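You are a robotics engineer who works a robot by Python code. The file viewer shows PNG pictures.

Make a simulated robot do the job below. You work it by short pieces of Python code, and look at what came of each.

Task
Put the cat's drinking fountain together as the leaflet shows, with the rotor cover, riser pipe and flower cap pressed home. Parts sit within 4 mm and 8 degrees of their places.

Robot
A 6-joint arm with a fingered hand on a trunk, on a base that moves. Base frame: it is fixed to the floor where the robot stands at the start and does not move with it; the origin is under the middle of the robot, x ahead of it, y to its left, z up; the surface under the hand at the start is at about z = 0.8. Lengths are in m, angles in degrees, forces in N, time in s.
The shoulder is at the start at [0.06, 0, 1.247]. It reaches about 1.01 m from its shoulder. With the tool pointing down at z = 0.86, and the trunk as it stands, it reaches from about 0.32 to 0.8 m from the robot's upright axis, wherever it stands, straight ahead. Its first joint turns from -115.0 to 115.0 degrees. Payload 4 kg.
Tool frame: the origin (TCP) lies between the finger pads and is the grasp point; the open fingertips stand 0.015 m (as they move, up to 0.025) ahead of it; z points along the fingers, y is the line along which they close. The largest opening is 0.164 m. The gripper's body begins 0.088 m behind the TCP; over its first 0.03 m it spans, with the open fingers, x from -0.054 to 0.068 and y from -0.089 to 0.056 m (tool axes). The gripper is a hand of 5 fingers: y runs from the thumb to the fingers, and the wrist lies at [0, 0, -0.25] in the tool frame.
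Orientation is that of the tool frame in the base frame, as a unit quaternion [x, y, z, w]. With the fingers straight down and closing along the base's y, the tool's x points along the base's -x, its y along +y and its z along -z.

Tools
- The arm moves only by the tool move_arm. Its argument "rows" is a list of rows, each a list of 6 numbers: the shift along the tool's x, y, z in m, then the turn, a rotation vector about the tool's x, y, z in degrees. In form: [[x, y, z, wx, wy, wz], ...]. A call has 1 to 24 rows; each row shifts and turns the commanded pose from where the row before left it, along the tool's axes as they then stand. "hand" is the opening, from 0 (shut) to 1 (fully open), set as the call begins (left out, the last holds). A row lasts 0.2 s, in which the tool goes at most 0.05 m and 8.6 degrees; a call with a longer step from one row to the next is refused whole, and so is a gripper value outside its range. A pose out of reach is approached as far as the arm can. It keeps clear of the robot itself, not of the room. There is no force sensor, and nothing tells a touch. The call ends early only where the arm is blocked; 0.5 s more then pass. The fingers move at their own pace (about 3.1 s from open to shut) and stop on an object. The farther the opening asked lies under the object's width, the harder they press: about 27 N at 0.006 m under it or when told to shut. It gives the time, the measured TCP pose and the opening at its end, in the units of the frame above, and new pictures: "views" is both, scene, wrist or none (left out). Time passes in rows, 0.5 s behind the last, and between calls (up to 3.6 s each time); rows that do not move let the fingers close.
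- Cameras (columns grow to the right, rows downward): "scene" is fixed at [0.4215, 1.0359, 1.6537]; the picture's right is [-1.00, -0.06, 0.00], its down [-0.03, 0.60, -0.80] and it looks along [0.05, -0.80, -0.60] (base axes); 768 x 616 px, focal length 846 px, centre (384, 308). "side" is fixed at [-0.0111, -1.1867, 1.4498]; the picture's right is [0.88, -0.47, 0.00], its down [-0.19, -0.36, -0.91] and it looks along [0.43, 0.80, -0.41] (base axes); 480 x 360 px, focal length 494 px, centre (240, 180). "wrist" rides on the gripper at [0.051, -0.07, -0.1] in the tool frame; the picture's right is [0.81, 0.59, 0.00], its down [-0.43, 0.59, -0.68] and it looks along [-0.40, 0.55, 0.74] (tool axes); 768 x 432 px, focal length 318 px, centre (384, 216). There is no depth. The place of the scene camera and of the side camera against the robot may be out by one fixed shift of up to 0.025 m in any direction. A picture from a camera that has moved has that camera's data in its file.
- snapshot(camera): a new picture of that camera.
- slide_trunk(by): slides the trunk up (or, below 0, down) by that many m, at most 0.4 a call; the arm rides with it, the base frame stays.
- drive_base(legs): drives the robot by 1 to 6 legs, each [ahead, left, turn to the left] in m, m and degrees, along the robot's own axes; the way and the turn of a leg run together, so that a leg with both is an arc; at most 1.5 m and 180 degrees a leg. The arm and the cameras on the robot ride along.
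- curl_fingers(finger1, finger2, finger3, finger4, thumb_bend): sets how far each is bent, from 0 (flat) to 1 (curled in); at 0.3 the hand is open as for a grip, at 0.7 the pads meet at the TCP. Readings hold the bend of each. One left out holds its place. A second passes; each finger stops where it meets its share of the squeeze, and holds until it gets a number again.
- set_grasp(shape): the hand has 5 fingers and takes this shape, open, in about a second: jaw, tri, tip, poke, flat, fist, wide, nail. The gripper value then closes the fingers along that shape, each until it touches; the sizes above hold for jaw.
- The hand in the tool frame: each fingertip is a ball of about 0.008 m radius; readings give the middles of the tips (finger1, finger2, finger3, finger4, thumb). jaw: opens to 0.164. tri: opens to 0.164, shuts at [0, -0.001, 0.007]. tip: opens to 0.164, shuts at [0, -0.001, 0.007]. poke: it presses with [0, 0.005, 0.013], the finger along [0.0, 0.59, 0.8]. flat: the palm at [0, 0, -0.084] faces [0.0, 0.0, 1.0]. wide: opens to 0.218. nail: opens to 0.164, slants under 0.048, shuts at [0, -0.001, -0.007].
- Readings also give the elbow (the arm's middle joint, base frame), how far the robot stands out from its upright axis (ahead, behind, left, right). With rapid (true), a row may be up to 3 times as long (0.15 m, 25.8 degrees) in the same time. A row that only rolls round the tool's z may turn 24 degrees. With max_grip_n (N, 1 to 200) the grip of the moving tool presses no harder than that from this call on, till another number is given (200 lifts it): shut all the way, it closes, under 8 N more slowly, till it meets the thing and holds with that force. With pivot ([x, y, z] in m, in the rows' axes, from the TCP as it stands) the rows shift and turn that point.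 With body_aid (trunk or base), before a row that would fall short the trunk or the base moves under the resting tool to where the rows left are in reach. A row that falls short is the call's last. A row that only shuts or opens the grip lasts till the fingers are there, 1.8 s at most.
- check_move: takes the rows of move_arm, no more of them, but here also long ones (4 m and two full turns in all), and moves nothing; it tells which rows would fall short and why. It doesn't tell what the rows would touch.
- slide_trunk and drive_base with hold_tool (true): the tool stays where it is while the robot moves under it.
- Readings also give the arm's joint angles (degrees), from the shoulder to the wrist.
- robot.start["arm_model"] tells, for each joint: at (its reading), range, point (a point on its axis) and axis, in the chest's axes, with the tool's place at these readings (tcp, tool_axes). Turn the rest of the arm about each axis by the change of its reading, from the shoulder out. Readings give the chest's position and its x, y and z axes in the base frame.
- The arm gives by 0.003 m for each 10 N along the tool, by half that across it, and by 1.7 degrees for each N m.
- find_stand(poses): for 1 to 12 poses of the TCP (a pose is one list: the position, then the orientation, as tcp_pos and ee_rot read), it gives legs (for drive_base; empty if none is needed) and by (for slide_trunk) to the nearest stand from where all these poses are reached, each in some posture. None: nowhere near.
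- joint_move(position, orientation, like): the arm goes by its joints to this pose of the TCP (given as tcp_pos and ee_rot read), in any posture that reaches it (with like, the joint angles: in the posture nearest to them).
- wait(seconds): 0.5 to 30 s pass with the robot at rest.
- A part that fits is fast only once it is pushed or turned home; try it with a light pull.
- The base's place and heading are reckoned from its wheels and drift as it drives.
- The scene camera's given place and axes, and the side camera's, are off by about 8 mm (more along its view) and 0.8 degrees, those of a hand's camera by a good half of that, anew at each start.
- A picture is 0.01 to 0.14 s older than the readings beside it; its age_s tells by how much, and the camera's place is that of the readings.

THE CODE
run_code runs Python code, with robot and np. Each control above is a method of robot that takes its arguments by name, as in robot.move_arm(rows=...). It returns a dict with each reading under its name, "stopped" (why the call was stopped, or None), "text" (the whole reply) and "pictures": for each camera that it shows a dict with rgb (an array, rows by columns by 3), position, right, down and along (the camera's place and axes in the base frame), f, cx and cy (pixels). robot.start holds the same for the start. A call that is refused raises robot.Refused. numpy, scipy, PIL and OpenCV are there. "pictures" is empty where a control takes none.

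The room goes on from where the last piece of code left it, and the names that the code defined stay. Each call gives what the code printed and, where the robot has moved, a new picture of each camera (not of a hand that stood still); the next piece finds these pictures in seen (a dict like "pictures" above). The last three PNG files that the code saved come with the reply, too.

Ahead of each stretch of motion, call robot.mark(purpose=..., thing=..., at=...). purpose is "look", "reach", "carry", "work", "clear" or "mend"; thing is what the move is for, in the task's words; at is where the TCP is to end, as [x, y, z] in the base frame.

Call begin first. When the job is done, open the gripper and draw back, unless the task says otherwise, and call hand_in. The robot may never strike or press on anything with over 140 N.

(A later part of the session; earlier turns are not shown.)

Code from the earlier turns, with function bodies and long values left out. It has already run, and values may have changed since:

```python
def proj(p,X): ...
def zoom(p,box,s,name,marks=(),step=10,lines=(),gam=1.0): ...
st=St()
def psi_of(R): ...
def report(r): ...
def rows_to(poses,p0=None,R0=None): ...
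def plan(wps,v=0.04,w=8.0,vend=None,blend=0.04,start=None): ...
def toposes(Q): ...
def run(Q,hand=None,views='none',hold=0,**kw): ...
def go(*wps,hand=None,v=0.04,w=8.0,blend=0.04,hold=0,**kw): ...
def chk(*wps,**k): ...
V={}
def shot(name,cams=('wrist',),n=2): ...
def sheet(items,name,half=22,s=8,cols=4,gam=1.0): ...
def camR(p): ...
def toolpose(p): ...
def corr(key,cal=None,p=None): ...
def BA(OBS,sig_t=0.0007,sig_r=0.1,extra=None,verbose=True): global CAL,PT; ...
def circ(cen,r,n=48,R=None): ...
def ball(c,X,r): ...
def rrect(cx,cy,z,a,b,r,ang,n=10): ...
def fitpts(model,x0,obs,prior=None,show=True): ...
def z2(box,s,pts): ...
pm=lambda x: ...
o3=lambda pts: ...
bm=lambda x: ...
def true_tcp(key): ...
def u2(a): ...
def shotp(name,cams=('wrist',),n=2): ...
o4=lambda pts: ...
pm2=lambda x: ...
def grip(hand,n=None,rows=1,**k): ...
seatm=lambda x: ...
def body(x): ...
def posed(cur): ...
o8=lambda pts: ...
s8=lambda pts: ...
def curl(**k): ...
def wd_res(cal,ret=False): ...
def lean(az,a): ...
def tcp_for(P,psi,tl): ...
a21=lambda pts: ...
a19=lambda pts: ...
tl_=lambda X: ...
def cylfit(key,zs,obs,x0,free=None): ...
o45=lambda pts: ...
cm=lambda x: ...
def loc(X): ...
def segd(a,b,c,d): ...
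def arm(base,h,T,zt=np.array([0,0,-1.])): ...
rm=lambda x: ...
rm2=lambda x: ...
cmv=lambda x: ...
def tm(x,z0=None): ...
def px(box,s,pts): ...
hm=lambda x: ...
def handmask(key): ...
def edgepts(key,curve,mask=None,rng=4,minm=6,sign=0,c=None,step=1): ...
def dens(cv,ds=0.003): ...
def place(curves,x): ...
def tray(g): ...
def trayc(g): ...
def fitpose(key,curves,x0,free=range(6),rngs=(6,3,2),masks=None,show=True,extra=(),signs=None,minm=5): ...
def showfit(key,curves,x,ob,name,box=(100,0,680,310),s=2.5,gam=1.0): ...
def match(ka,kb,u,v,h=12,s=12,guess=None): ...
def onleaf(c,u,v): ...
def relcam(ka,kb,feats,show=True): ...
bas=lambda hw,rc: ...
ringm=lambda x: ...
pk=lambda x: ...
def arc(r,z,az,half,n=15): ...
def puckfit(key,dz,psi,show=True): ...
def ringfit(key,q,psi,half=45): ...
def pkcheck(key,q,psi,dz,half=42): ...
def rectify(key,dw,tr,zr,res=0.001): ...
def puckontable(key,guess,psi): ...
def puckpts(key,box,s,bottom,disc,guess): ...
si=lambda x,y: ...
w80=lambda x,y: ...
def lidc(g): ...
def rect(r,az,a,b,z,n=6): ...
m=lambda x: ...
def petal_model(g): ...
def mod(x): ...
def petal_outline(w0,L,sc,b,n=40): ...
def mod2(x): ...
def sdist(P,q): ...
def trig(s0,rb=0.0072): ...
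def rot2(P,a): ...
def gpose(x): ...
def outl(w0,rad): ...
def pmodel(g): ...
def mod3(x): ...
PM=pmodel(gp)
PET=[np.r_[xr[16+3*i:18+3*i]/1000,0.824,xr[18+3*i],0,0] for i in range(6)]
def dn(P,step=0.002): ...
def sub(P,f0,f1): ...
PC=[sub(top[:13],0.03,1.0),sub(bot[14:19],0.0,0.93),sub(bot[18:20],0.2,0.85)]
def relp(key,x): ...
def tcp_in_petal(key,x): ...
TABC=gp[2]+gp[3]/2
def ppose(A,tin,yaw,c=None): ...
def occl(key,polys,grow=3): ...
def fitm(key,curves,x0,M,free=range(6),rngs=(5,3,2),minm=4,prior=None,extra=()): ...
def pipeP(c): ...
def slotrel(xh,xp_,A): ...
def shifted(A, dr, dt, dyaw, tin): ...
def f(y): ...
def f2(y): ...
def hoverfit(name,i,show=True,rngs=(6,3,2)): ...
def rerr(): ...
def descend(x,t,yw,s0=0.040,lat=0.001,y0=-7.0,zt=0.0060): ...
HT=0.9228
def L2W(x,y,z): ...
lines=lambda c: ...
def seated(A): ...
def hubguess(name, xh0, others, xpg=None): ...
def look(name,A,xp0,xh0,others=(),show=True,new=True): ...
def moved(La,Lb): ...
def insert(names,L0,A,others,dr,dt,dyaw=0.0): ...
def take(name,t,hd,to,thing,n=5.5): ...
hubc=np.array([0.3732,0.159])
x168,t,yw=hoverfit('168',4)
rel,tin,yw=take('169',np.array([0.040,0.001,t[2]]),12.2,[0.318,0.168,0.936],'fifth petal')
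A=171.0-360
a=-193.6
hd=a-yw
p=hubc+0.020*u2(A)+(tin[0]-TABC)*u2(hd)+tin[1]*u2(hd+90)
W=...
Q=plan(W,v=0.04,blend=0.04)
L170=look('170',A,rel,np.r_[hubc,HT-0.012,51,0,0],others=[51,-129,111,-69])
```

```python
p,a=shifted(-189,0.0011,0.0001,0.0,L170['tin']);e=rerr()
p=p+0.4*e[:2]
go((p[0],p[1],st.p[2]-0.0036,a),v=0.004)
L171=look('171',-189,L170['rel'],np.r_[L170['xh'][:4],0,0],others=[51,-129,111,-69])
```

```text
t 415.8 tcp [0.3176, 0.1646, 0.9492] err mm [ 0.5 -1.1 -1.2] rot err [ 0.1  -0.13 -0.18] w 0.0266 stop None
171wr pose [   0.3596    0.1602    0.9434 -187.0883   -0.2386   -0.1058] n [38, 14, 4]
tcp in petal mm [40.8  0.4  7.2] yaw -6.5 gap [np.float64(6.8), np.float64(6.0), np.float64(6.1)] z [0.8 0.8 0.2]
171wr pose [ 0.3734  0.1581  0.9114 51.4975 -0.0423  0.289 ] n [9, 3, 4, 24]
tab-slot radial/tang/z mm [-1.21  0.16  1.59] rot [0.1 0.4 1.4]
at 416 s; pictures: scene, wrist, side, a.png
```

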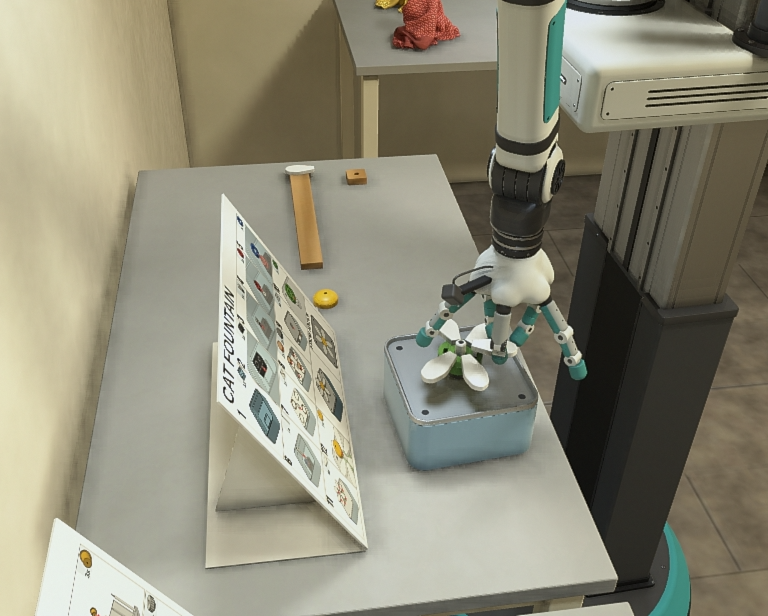

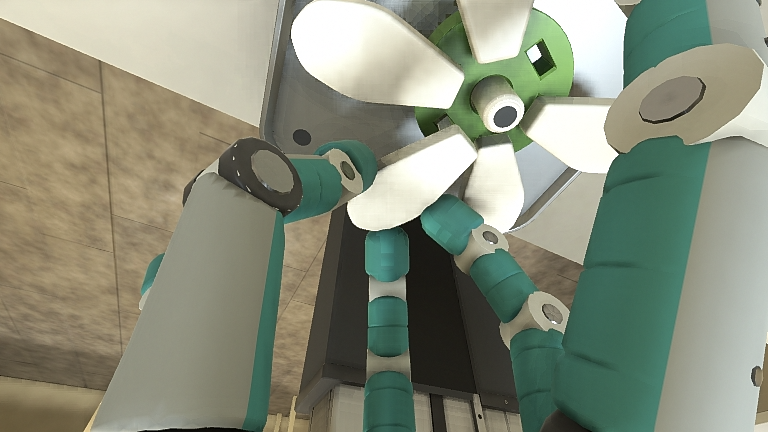

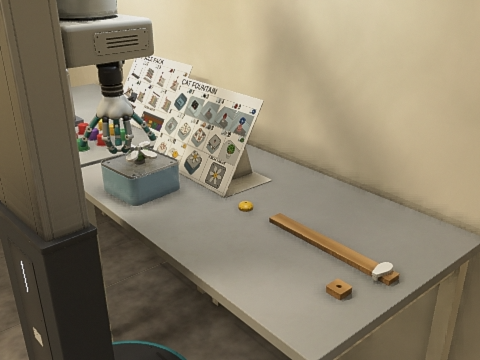

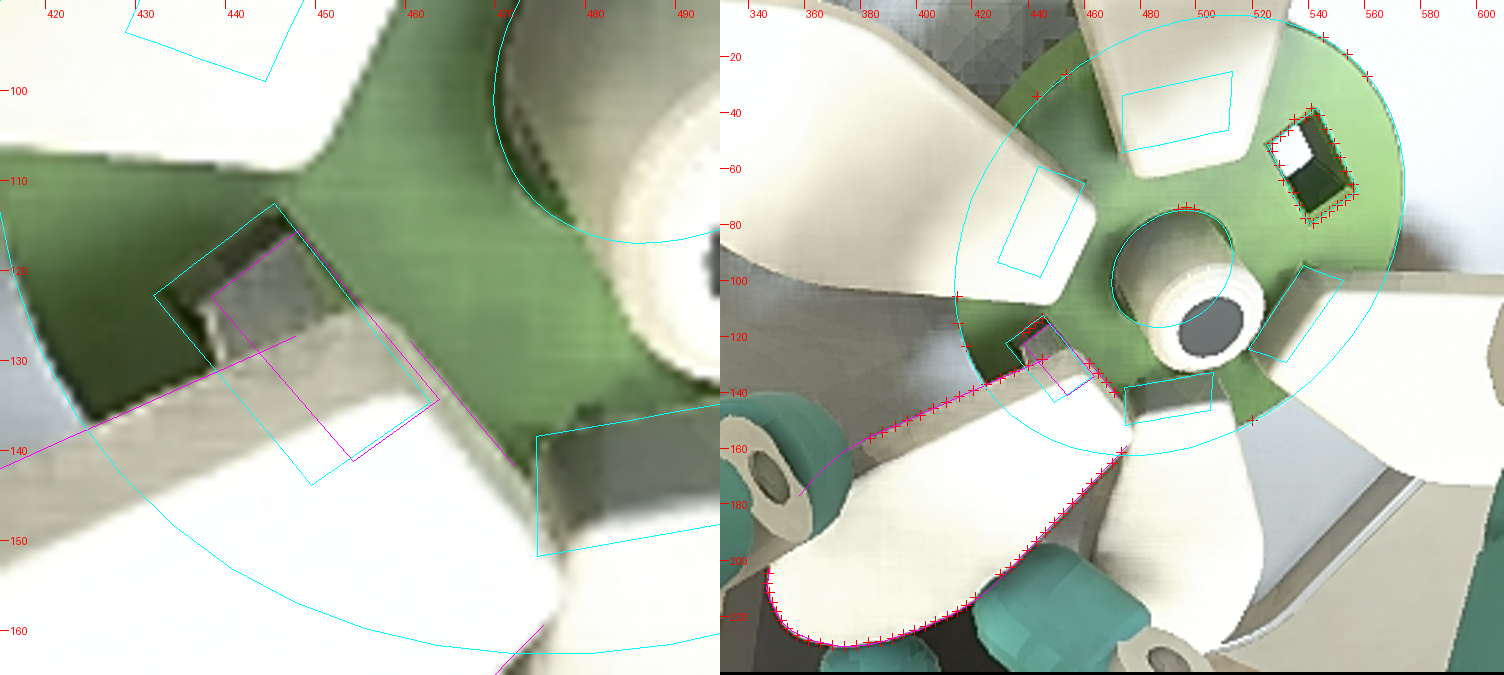

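```python
oth=[51,-129,111,-69]
p,a=shifted(-189,0.0008,0.0,0.0,L171['tin']);z=st.p[2]
go((p[0],p[1],z-0.0008,a),(p[0],p[1],z-0.0052,a),v=0.0025,blend=0.0005)
L172=look('172',-189,L171['rel'],np.r_[L171['xh'][:4],0,0],others=oth);dm=moved(L171,L172)
```

```text
t 416.7 tcp [0.3161, 0.1654, 0.9445] err mm [-0.2 -0.4 -0.7] rot err [ 0.1  -0.13 -0.18] w 0.026 stop None
172wr pose [   0.3574    0.1621    0.9388 -187.6907   -0.188    -0.1688] n [39, 14, 4]
tcp in petal mm [40.7  0.6  7.3] yaw -5.9 gap [np.float64(6.8), np.float64(6.3), np.float64(5.9)] z [0.6 1.  0.3]
172wr pose [ 0.3723  0.1598  0.911  53.053   0.2893  0.4173] n [6, 7, 19]
tab-slot radial/tang/z mm [-0.1 -0.5 -2.7] rot [ 0.4  0.6 -0.7]
tab moved in hand [-0.03  0.11  0.08]
at 417 s; pictures: scene, wrist, side, a.png
```

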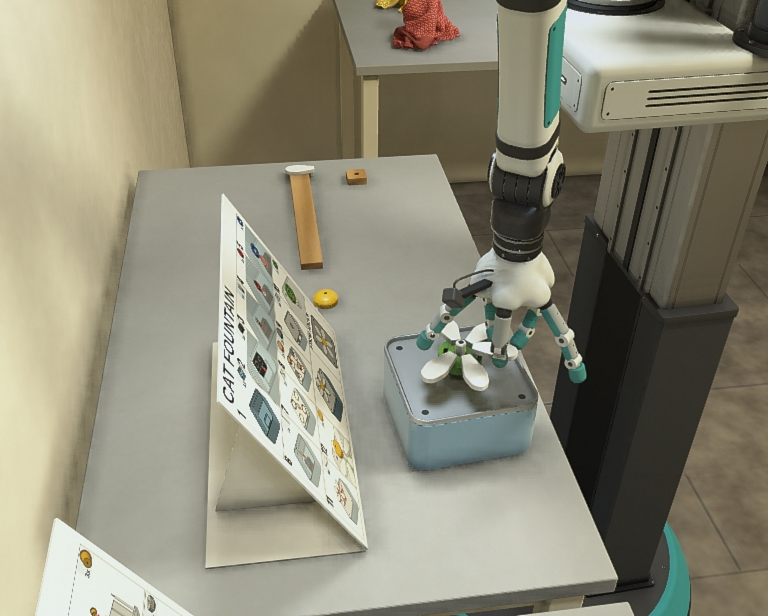

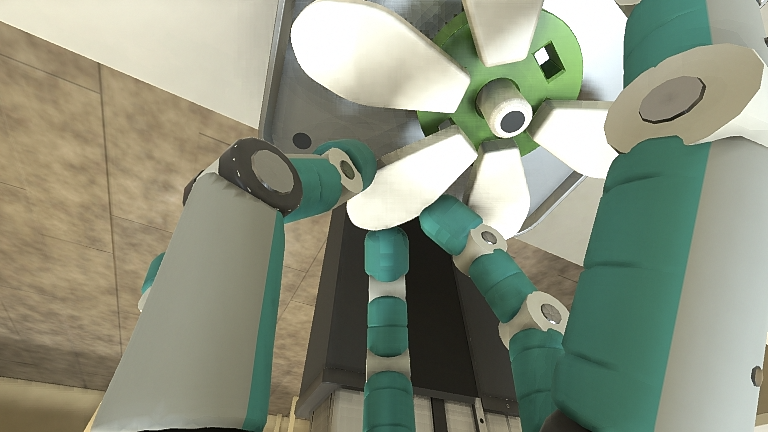

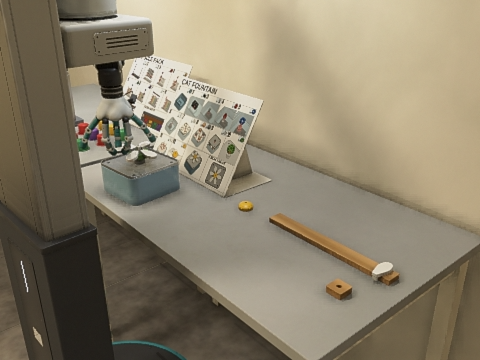

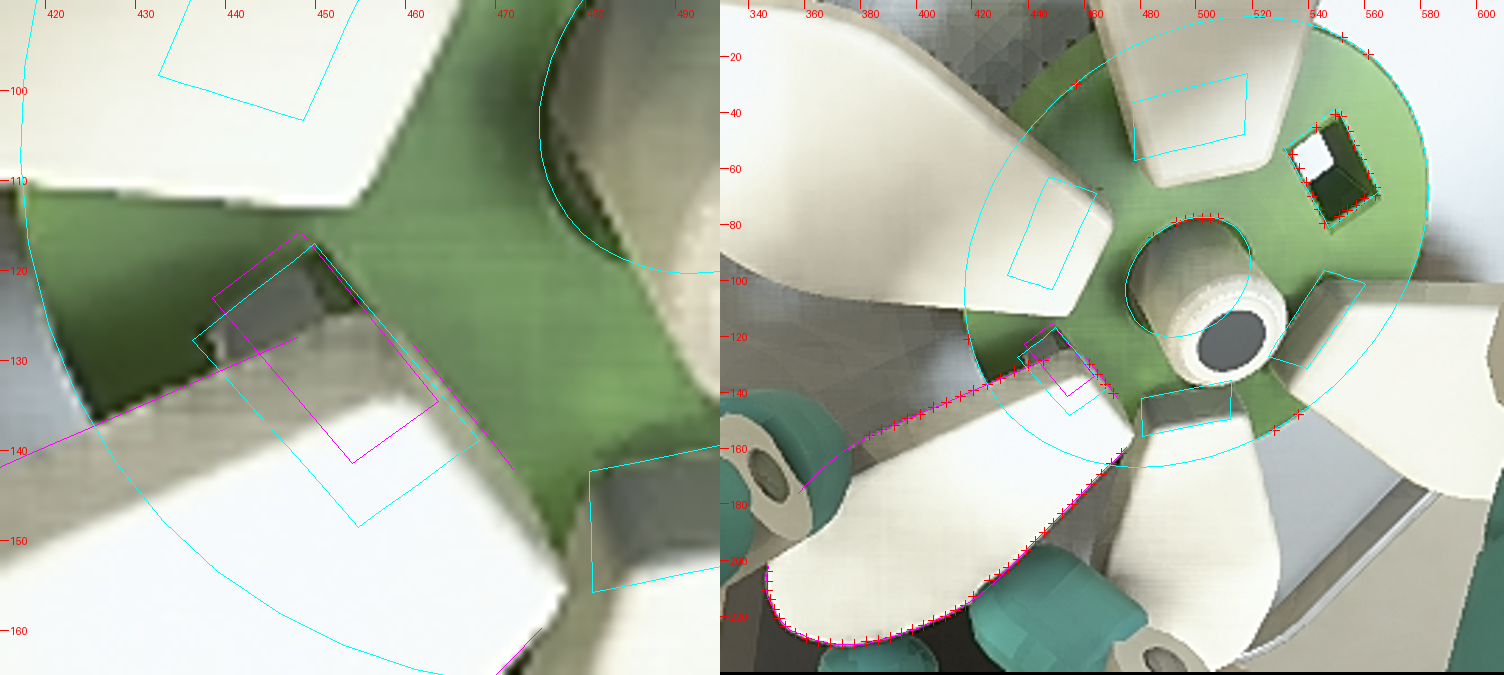

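```python
go((st.p[0],st.p[1],st.p[2]-0.0076,st.psi),v=0.004)
L173=look('173',-189,L171['rel'],np.r_[L172['xh'][:3],52,0,0],others=oth);dm=moved(L171,L173)
zoom(V['173wr'],(400,130,560,270),6,'b.png',step=20)
```

```text
t 417.9 tcp [0.3175, 0.1641, 0.938] err mm [ 1.2 -1.7  0.4] rot err [ 0.1  -0.13 -0.07] w 0.026 stop None
173wr pose [   0.3592    0.1607    0.9306 -188.3919   -0.3556   -0.4771] n [39, 14, 4]
tcp in petal mm [40.6  0.5  7.5] yaw -5.3 gap [np.float64(5.3), np.float64(6.2), np.float64(6.0)] z [-0.2  1.2  0.5]
173wr pose [ 0.3745  0.1592  0.9103 51.1992 -0.0349  0.1502] n [5, 15, 17]
tab-slot radial/tang/z mm [ -0.1    0.93 -10.1 ] rot [0.2 0.7 0.4]
tab moved in hand [-0.07  0.56  0.11]
at 418 s; pictures: scene, wrist, side, a.png, b.png
```

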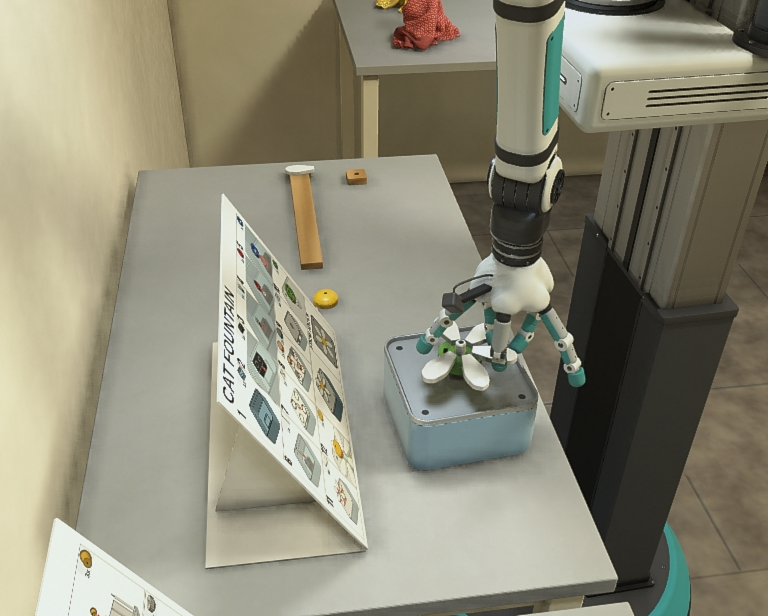

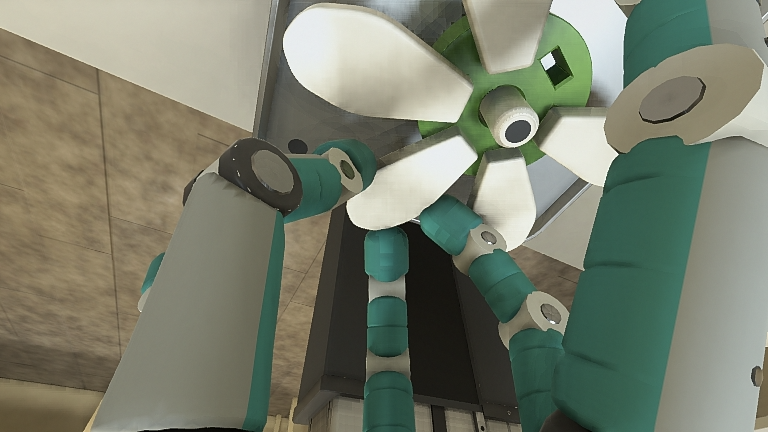

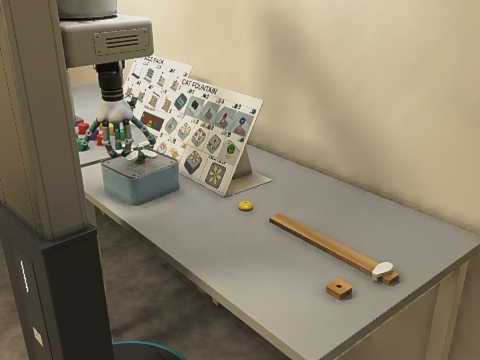

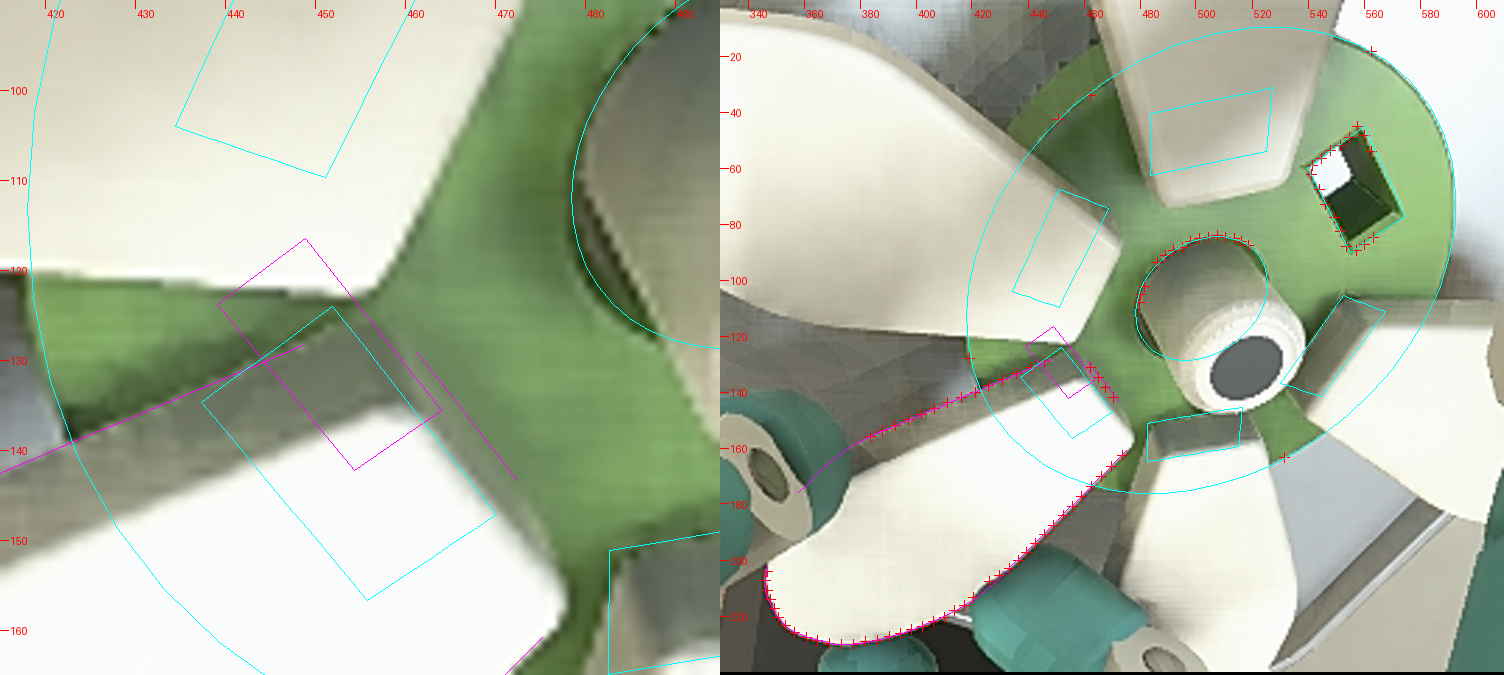

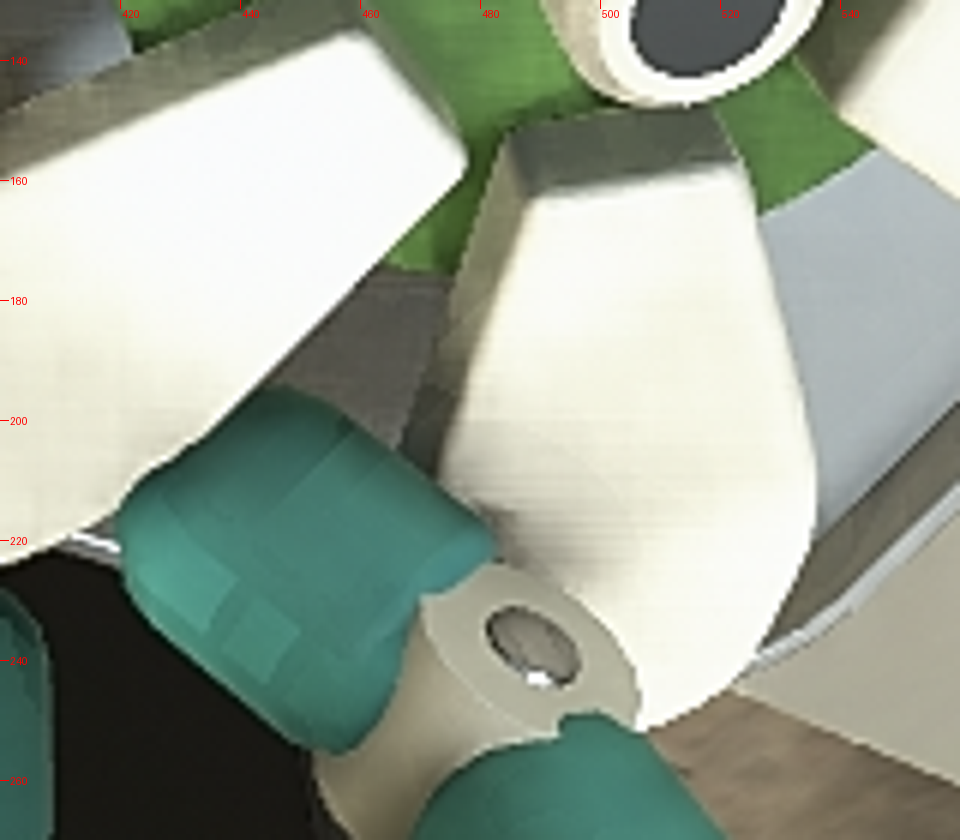

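```python
robot.mark(purpose='clear',thing='fifth petal',at=[st.p[0],st.p[1],0.968])
go((st.p[0],st.p[1],st.p[2]-0.0004,st.psi),v=0.004,hand=0.215,hold=5)
print(np.round(np.array(st.last['fingertips'])*1000,1).tolist())
assert st.last['width']>0.033
go((st.p[0],st.p[1],0.968,st.psi),v=0.010)
shot('174',('wrist','scene','side'),n=2)
zoom(V['174wr'],(280,0,630,220),4,'b.png',step=20)
```

```text
t 420.1 tcp [0.3177, 0.1643, 0.9379] err mm [ 1.4 -1.5  0.7] rot err [ 0.1  -0.13 -0.18] w 0.0353 stop None
[[111.4, -36.5, -11.3], [15.6, 20.0, 6.4], [-14.8, 20.7, 6.4], [-111.1, -36.6, -8.3], [0.8, -26.4, 7.3]]
t 421.4 tcp [0.3158, 0.166, 0.9677] err mm [-0.5  0.2 -0.3] rot err [ 0.1  -0.13 -0.18] w 0.0353 stop None
at 421 s; pictures: scene, wrist, side, b.png
```

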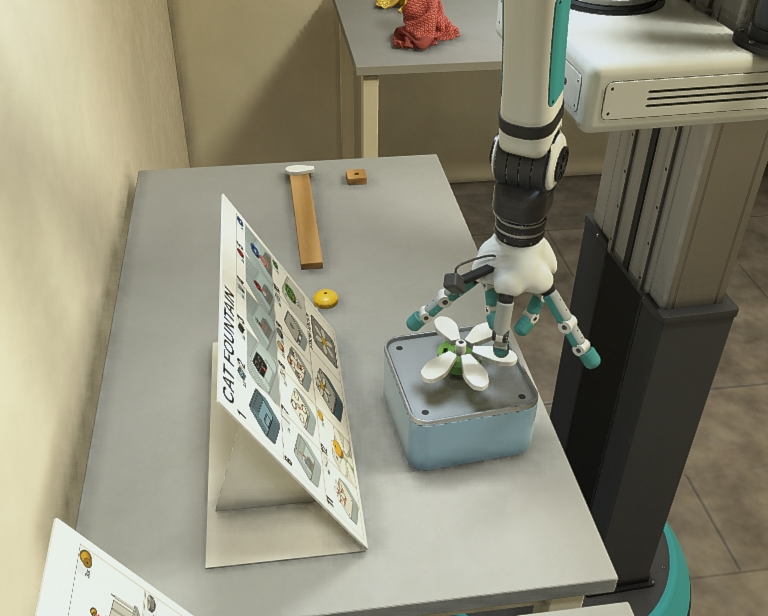

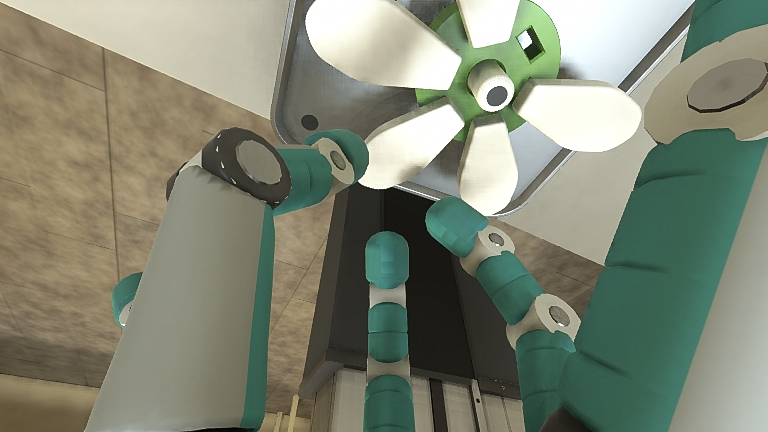

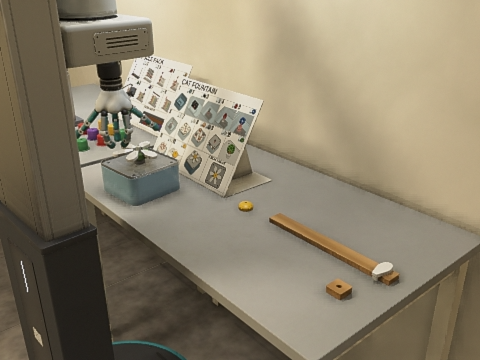

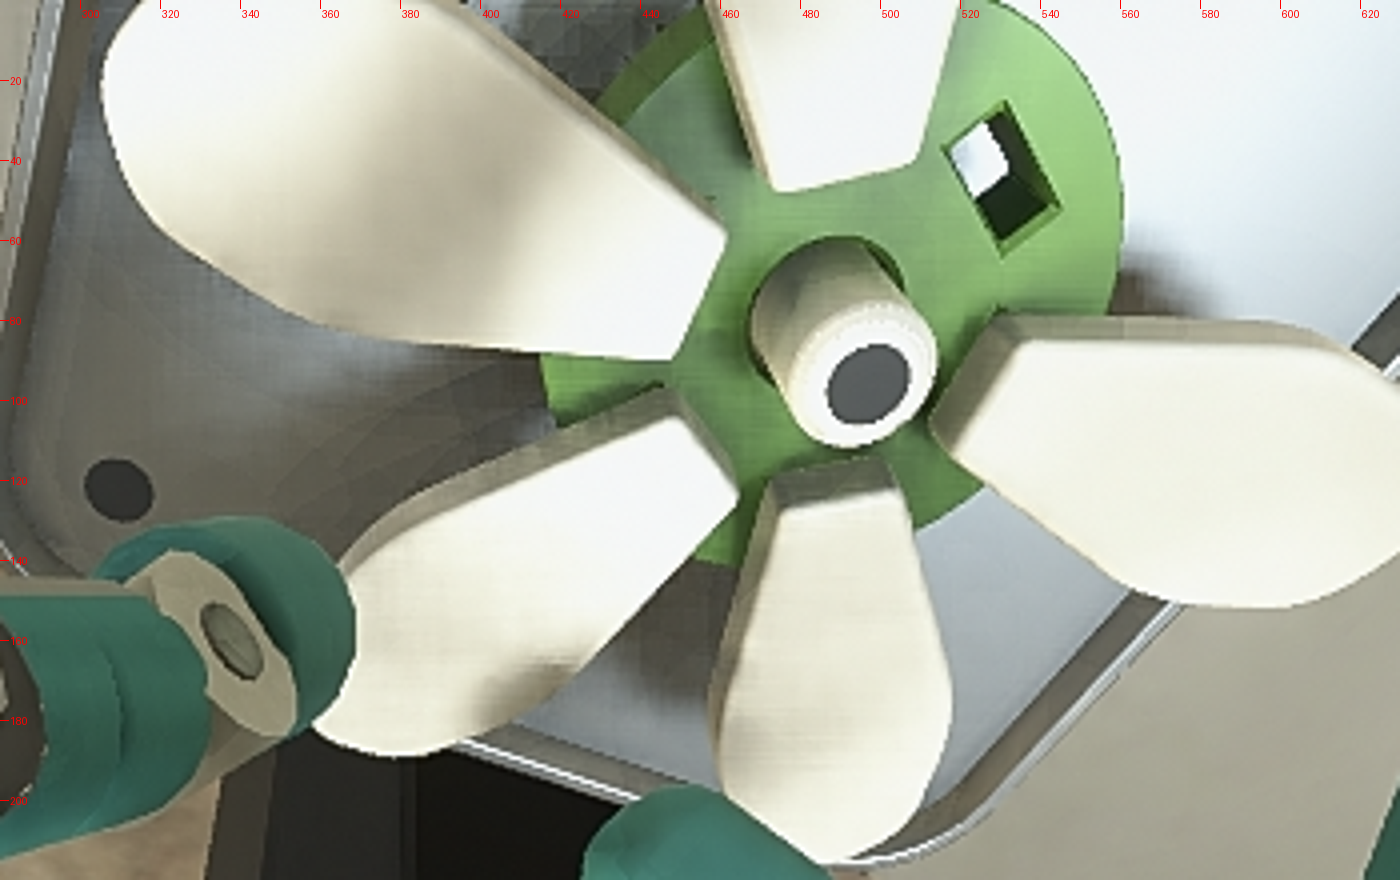

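```python
PET[5][:4]=[0.6653,-0.5342,0.824,12.3]
p,a=gpose(PET[5]);a+=1.7;p=p+[-0.0005,0.0015];print(p,a)
robot.mark(purpose='reach',thing='sixth petal',at=[p[0],p[1],0.83])
W=[(0.365,0.13,0.973,-172),(0.47,-0.03,0.97,-112),(0.55,-0.19,0.965,-68)]
chk(*W,blend=0.05,v=0.042)
go(*W,blend=0.05,v=0.042,hand=0.27)
r=robot.slide_trunk(by=-0.04);st.p=st.p+[0,0,-0.04];report(r);print([l for l in r['text'].split('\n') if 'chest p' in l])
W=[(p[0]-0.012,p[1]+0.025,0.885,a-2),(p[0],p[1],0.850,a)]
chk(*W,blend=0.05,v=0.042)
go(*W,blend=0.05,v=0.042)
x175,t,yw=hoverfit('175',5)
```

```text
[ 0.7037 -0.5233] 5.25259228420926
18 every row is in reach
fingertips at the last pose, as now bent (base frame): [[0.473, -0.101, 0.976], [0.562, -0.169, 0.96], [0.574, -0.197, 0.96], [0.557, -0.307, 0.975], [0.525, -0.2, 0.958]]
t 426.0 tcp [0.5495, -0.1908, 0.9674] err mm [-0.5 -0.8  2.4] rot err [-0.13 -0.19 -0.24] w 0.0451 stop None
t 426.9 tcp [0.5501, -0.1905, 0.9264] err mm [ 0.1 -0.5  1.4] rot err [-0.06 -0.09 -0.24] w 0.0451 stop None
['chest position: [0.1614, -0.0817, 1.3908]']
12 every row is in reach
fingertips at the last pose, as now bent (base frame): [[0.595, -0.571, 0.863], [0.684, -0.502, 0.846], [0.718, -0.499, 0.846], [0.817, -0.55, 0.861], [0.706, -0.554, 0.846]]
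t 429.7 tcp [0.7041, -0.522, 0.8529] err mm [0.4 1.3 2.9] rot err [ 0.11  0.01 -0.09] w 0.0451 stop None
175wr pose [ 0.6648 -0.5349  0.8224 12.2569  0.      0.    ] n [37, 14, 4]
tcp in petal mm [41.2  2.9 30.4] yaw -7.0 gap [np.float64(14.3), np.float64(16.3), np.float64(12.1)] z [24.3 24.  24.5]
at 430 s; pictures: scene, wrist, side, a.png
```

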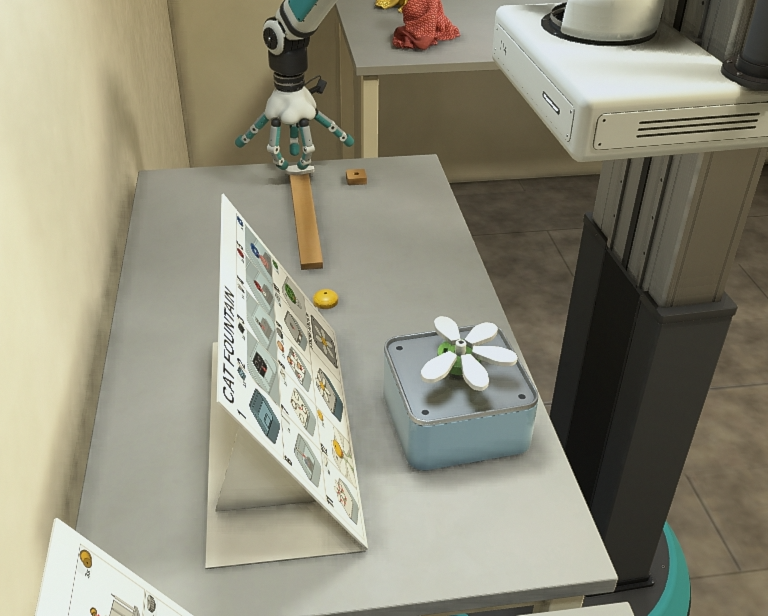

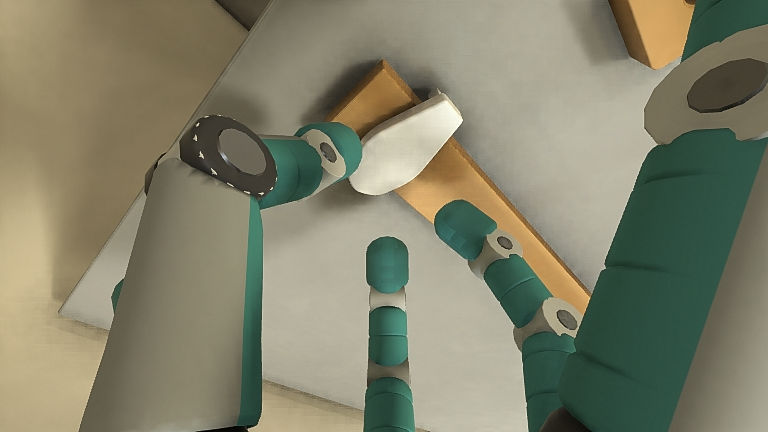

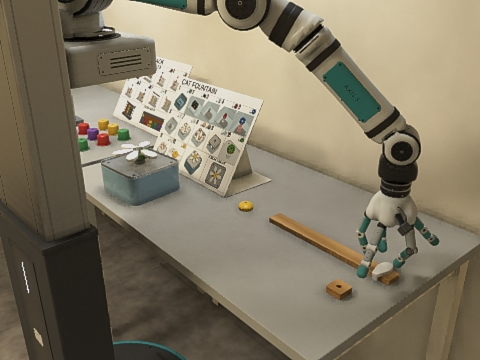

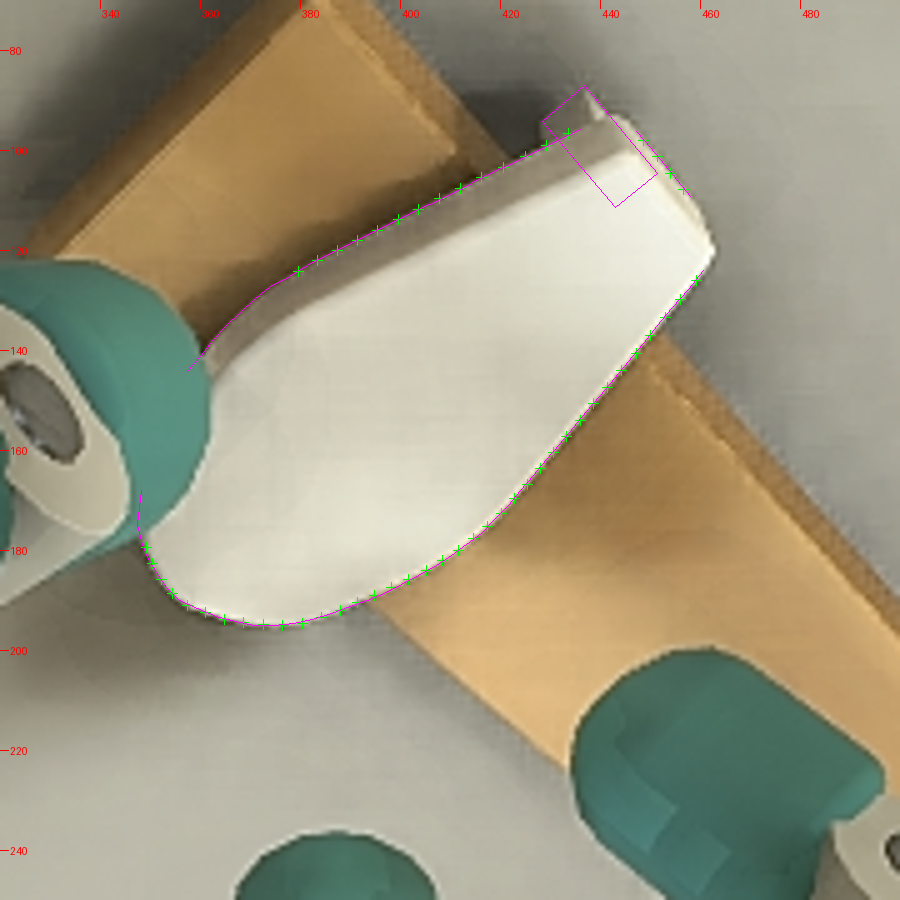

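```python
descend(x175,t,yw,s0=0.0402,lat=0.0013,y0=-6.8,zt=0.0060)
PET[5][:4]=np.r_[x175[:2],0.824,x175[3]]
x176,t,yw=hoverfit('176',5)
ok=abs(t[0]-0.040)<0.0025 and abs(t[1]-0.001)<0.0022 and t[2]<0.0088
print(ok)
if ok: rel,tin,yw=take('177',t,12.3,[0.429,0.151,0.937],'sixth petal')
```

```text
to [ 0.7032 -0.5244] 0.8263 5.5
t 430.9 tcp [0.7035, -0.5244, 0.8293] err mm [0.3 0.  3. ] rot err [ 0.    0.   -0.33] w 0.0452 stop None
176wr pose [ 0.6642 -0.535   0.822  12.4109  0.      0.    ] n [40, 14, 4]
tcp in petal mm [40.2  0.3  6.8] yaw -7.2 gap [np.float64(12.1), np.float64(13.5), np.float64(14.6)] z [0.6 0.4 0.9]
True
t 433.0 tcp [0.703, -0.5263, 0.8294] err mm [-0.  -2.2  3.6] rot err [ 0.11  0.12 -0.33] w 0.032 stop None
[[109.8, -35.7, -8.0], [7.9, 12.0, 6.0], [-10.7, 15.8, 4.9], [-106.7, -35.0, -6.0], [0.0, -29.8, 7.3]]
t 434.4 tcp [0.7021, -0.5257, 0.8502] err mm [-0.9 -1.6  0.2] rot err [ 0.    0.   -0.33] w 0.0318 stop None
177wr pose [ 0.6698 -0.5272  0.8334 10.9969 -0.2798 -0.1401] n [12, 5, 1]
tcp in petal mm [33.7 -4.3 17.2] yaw -5.7 gap [np.float64(-4.1), np.float64(-5.5), np.float64(18.4)] z [11.4 12.3 10.7]
[[90.8, -30.2, 3.9], [7.8, 13.0, 5.8], [-10.0, 13.4, 4.9], [-100.7, -33.0, -0.8], [-0.2, -29.0, 6.3]]
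at 434 s; pictures: scene, wrist, side, a.png
```

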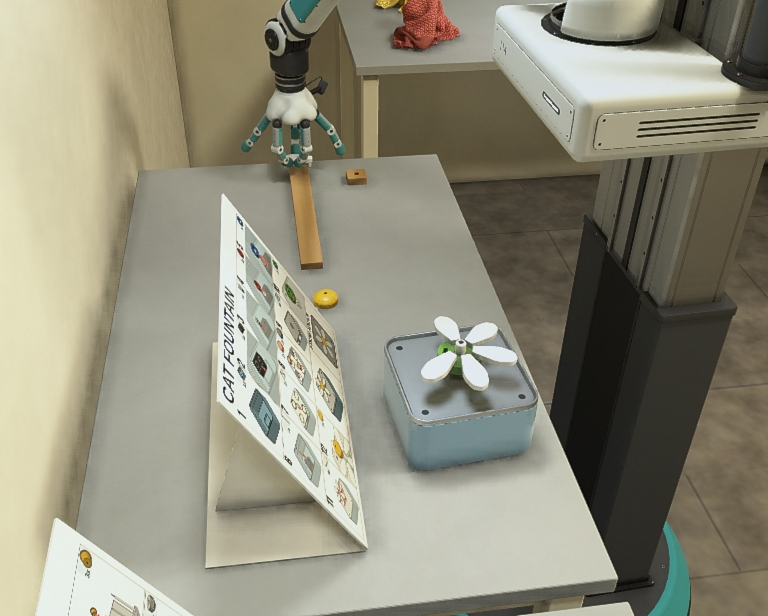

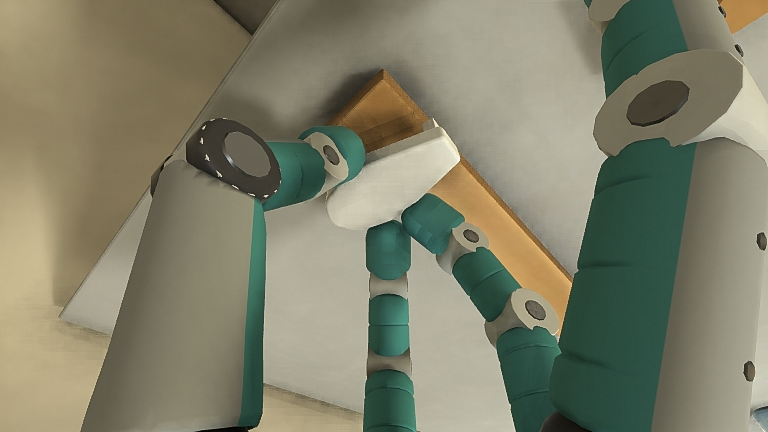

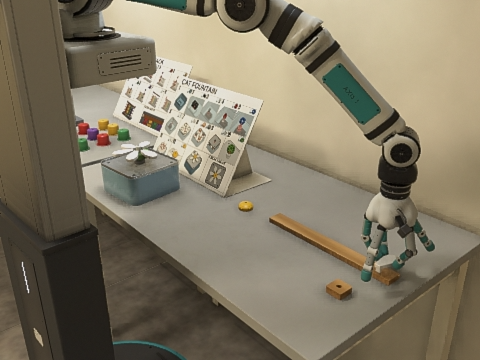

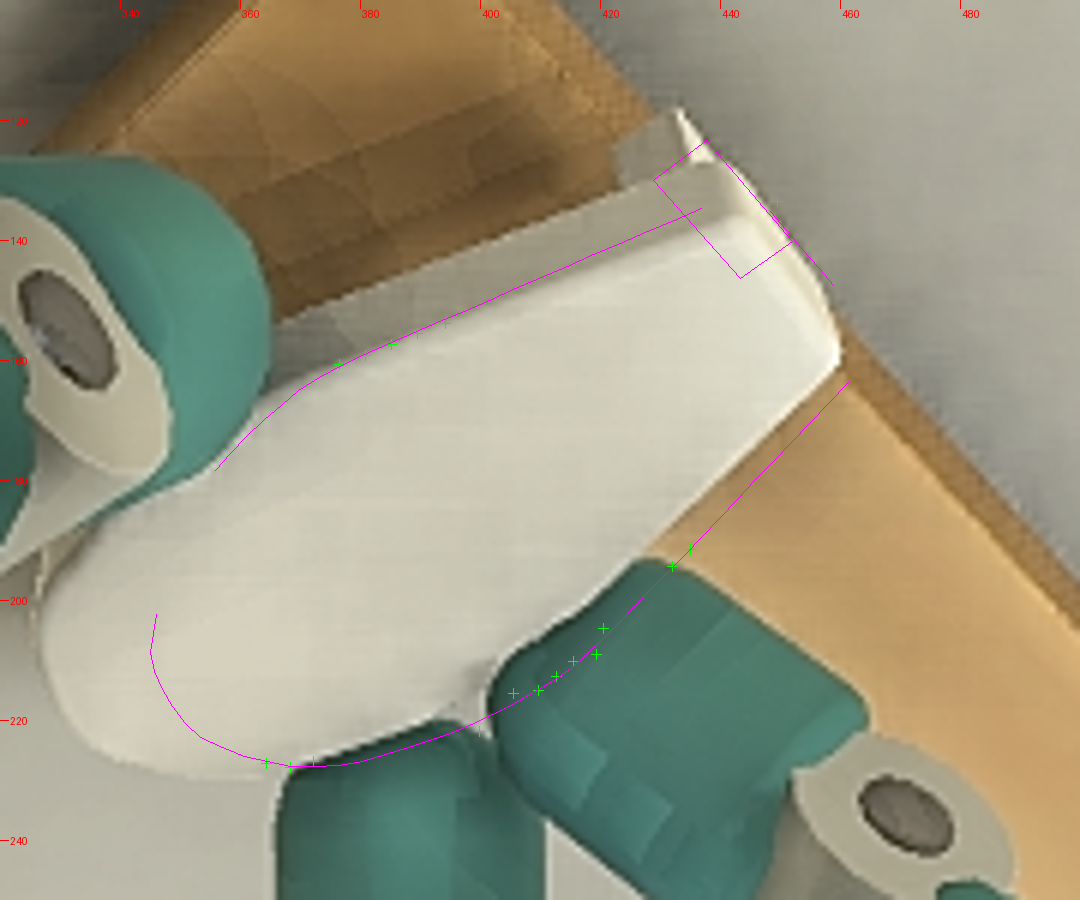

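```python
shot('177',n=3);k='177wr';c=corr(k);print(np.round(V[k]['tips']*1000,1).tolist(),st.last['bend'])
b_=((320,100,500,250),6)
ex=[(k,0,px(*b_,[(835,372),(750,452),(660,535),(570,610),(420,718),(330,757),(230,780),(140,768),(75,728),(45,670),(560,288),(420,340),(320,377)])),(k,1,px(*b_,[(680,165),(600,195),(480,242),(380,281),(290,317),(735,168),(780,222),(815,268)])),(k,2,px(*b_,[(645,127),(615,150),(678,106),(700,140)]))]
hd=st.psi+2
xg=np.r_[c['T'][:2]-0.034*u2(hd)-0.0065*u2(hd+90),c['T'][2]-0.007,hd,0,0];sc_=np.array([1000,1000,1000,1,1,1.])
y=fitpts(lambda y:place(PM,y/sc_),xg*sc_,ex,prior=lambda y:y[4:]/3)
x177=y/sc_;tin,yw=tcp_in_petal(k,x177)
zoom(V[k],*b_,'a.png',step=20,lines=[proj(c,q) for q in place(PM,x177)],gam=.8)
zoom(V['176wr'],(280,60,520,270),5,'b.png',step=20,gam=.8)
```

```text
[[90.8, -30.2, 3.9], [7.8, 13.0, 5.8], [-10.0, 13.4, 4.9], [-100.7, -33.0, -0.8], [-0.2, -29.0, 6.3]] [0.26, 0.67, 0.67, 0.16, 0.6]
fit [ 669.3154 -535.9957  844.0778    7.3611   -1.5106   -1.1539] rms 0.61 n 27
tcp in petal mm [35.6  6.4  6.2] yaw -2.1 gap [np.float64(5.8), np.float64(5.9), np.float64(7.4)] z [ 0.9  1.5 -0.9]
at 434 s; pictures: a.png, b.png
```

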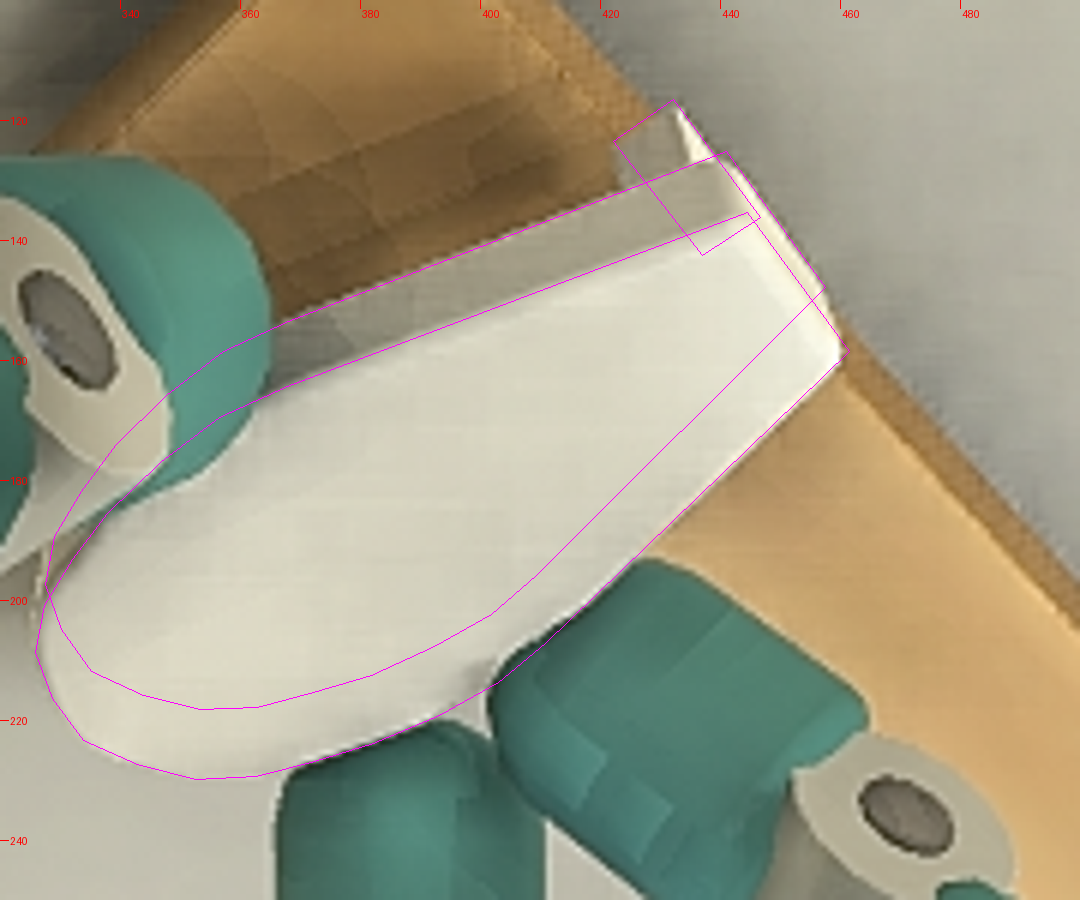

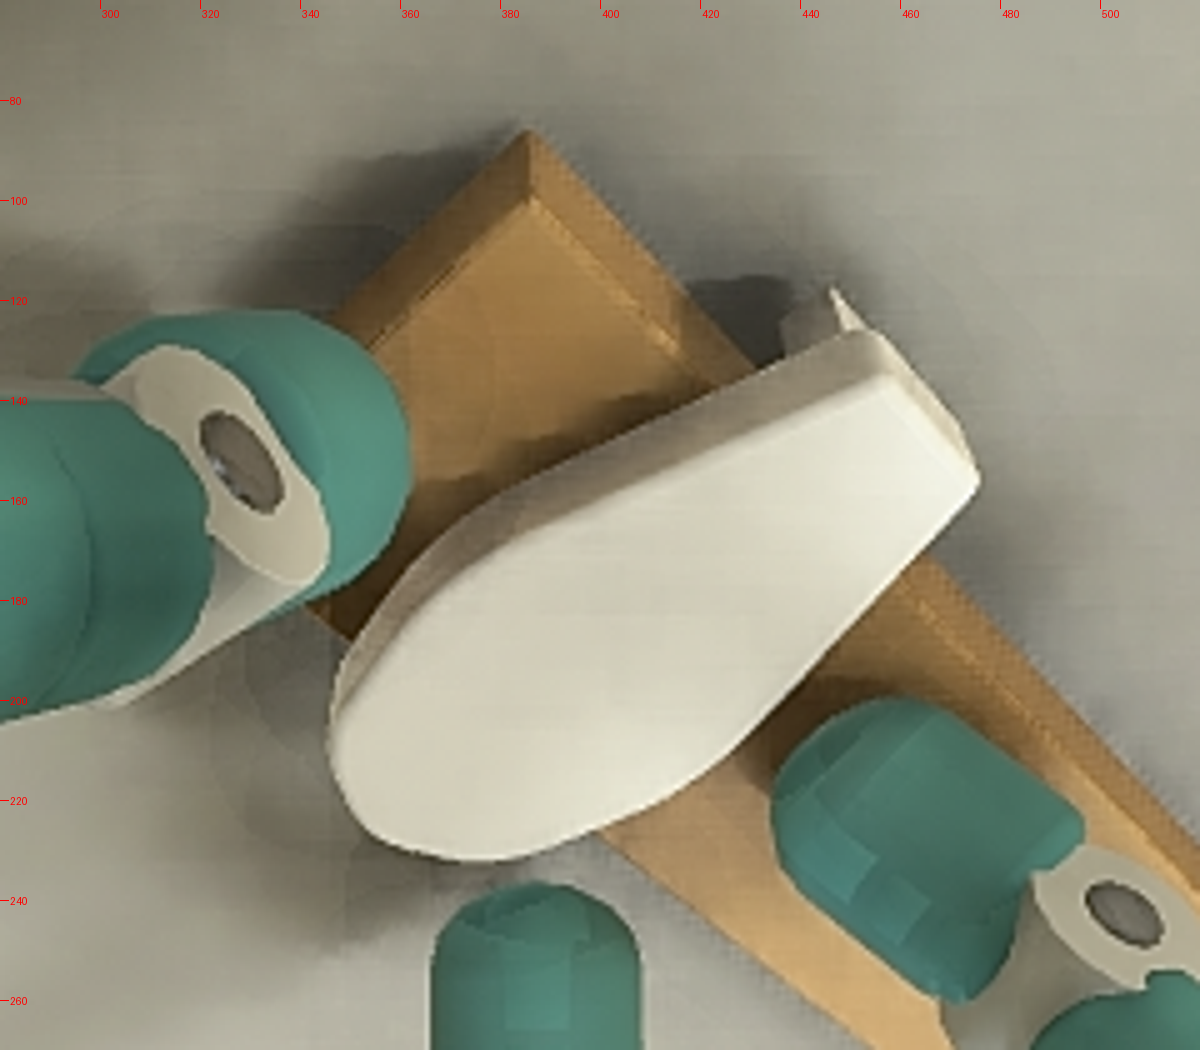

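```python
rel=relp('177wr',x177)
A=-8.5;p,a=ppose(A,tin,yw);print(p,a)
W=[(0.685,-0.495,0.895,st.psi),(0.50,-0.04,0.97,-5),(p[0]+0.004,p[1]-0.006,0.98,a),(p[0],p[1],0.959,a)]
chk(*W,blend=0.04,v=0.04)
go(*W,blend=0.04,v=0.04)
print(np.round(np.array(st.last['fingertips'])*1000,1).tolist())
oth=[51,-129,111,-69,171]
PCh=[PC[0],PC[1][8:],PC[2]]
L178=look('178',A,rel,np.r_[hubc,HT-0.012,51.5,0,0],others=oth)
```

```text
[0.4244 0.1578] -10.57966591749295
21 every row is in reach
fingertips at the last pose, as now bent (base frame): [[0.329, 0.145, 0.955], [0.419, 0.172, 0.953], [0.437, 0.169, 0.954], [0.518, 0.106, 0.961], [0.419, 0.13, 0.953]]
t 439.6 tcp [0.4274, 0.1567, 0.9595] err mm [ 3.  -1.1  0.5] rot err [-0.36 -0.2  -0.09] w 0.0321 stop None
[[101.2, -33.4, -1.7], [8.2, 11.9, 5.8], [-10.6, 14.5, 4.8], [-101.8, -33.2, -1.7], [-0.6, -28.9, 6.8]]
178wr pose [ 0.3887  0.1553  0.9546 -6.7506 -1.9478 -1.4062] n [36, 13, 4]
tcp in petal mm [35.6  7.1  5.6] yaw -3.9 gap [np.float64(5.6), np.float64(7.4), np.float64(6.7)] z [ 0.3  0.9 -1.9]
178wr pose [ 0.373   0.1647  0.9098 53.8215 -0.0399 -0.1495] n [2, 2, 10]
tab-slot radial/tang/z mm [ 1.99 -8.33 14.62] rot [-1.8 -1.5 -0.6]
at 440 s; pictures: scene, wrist, side, a.png
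```

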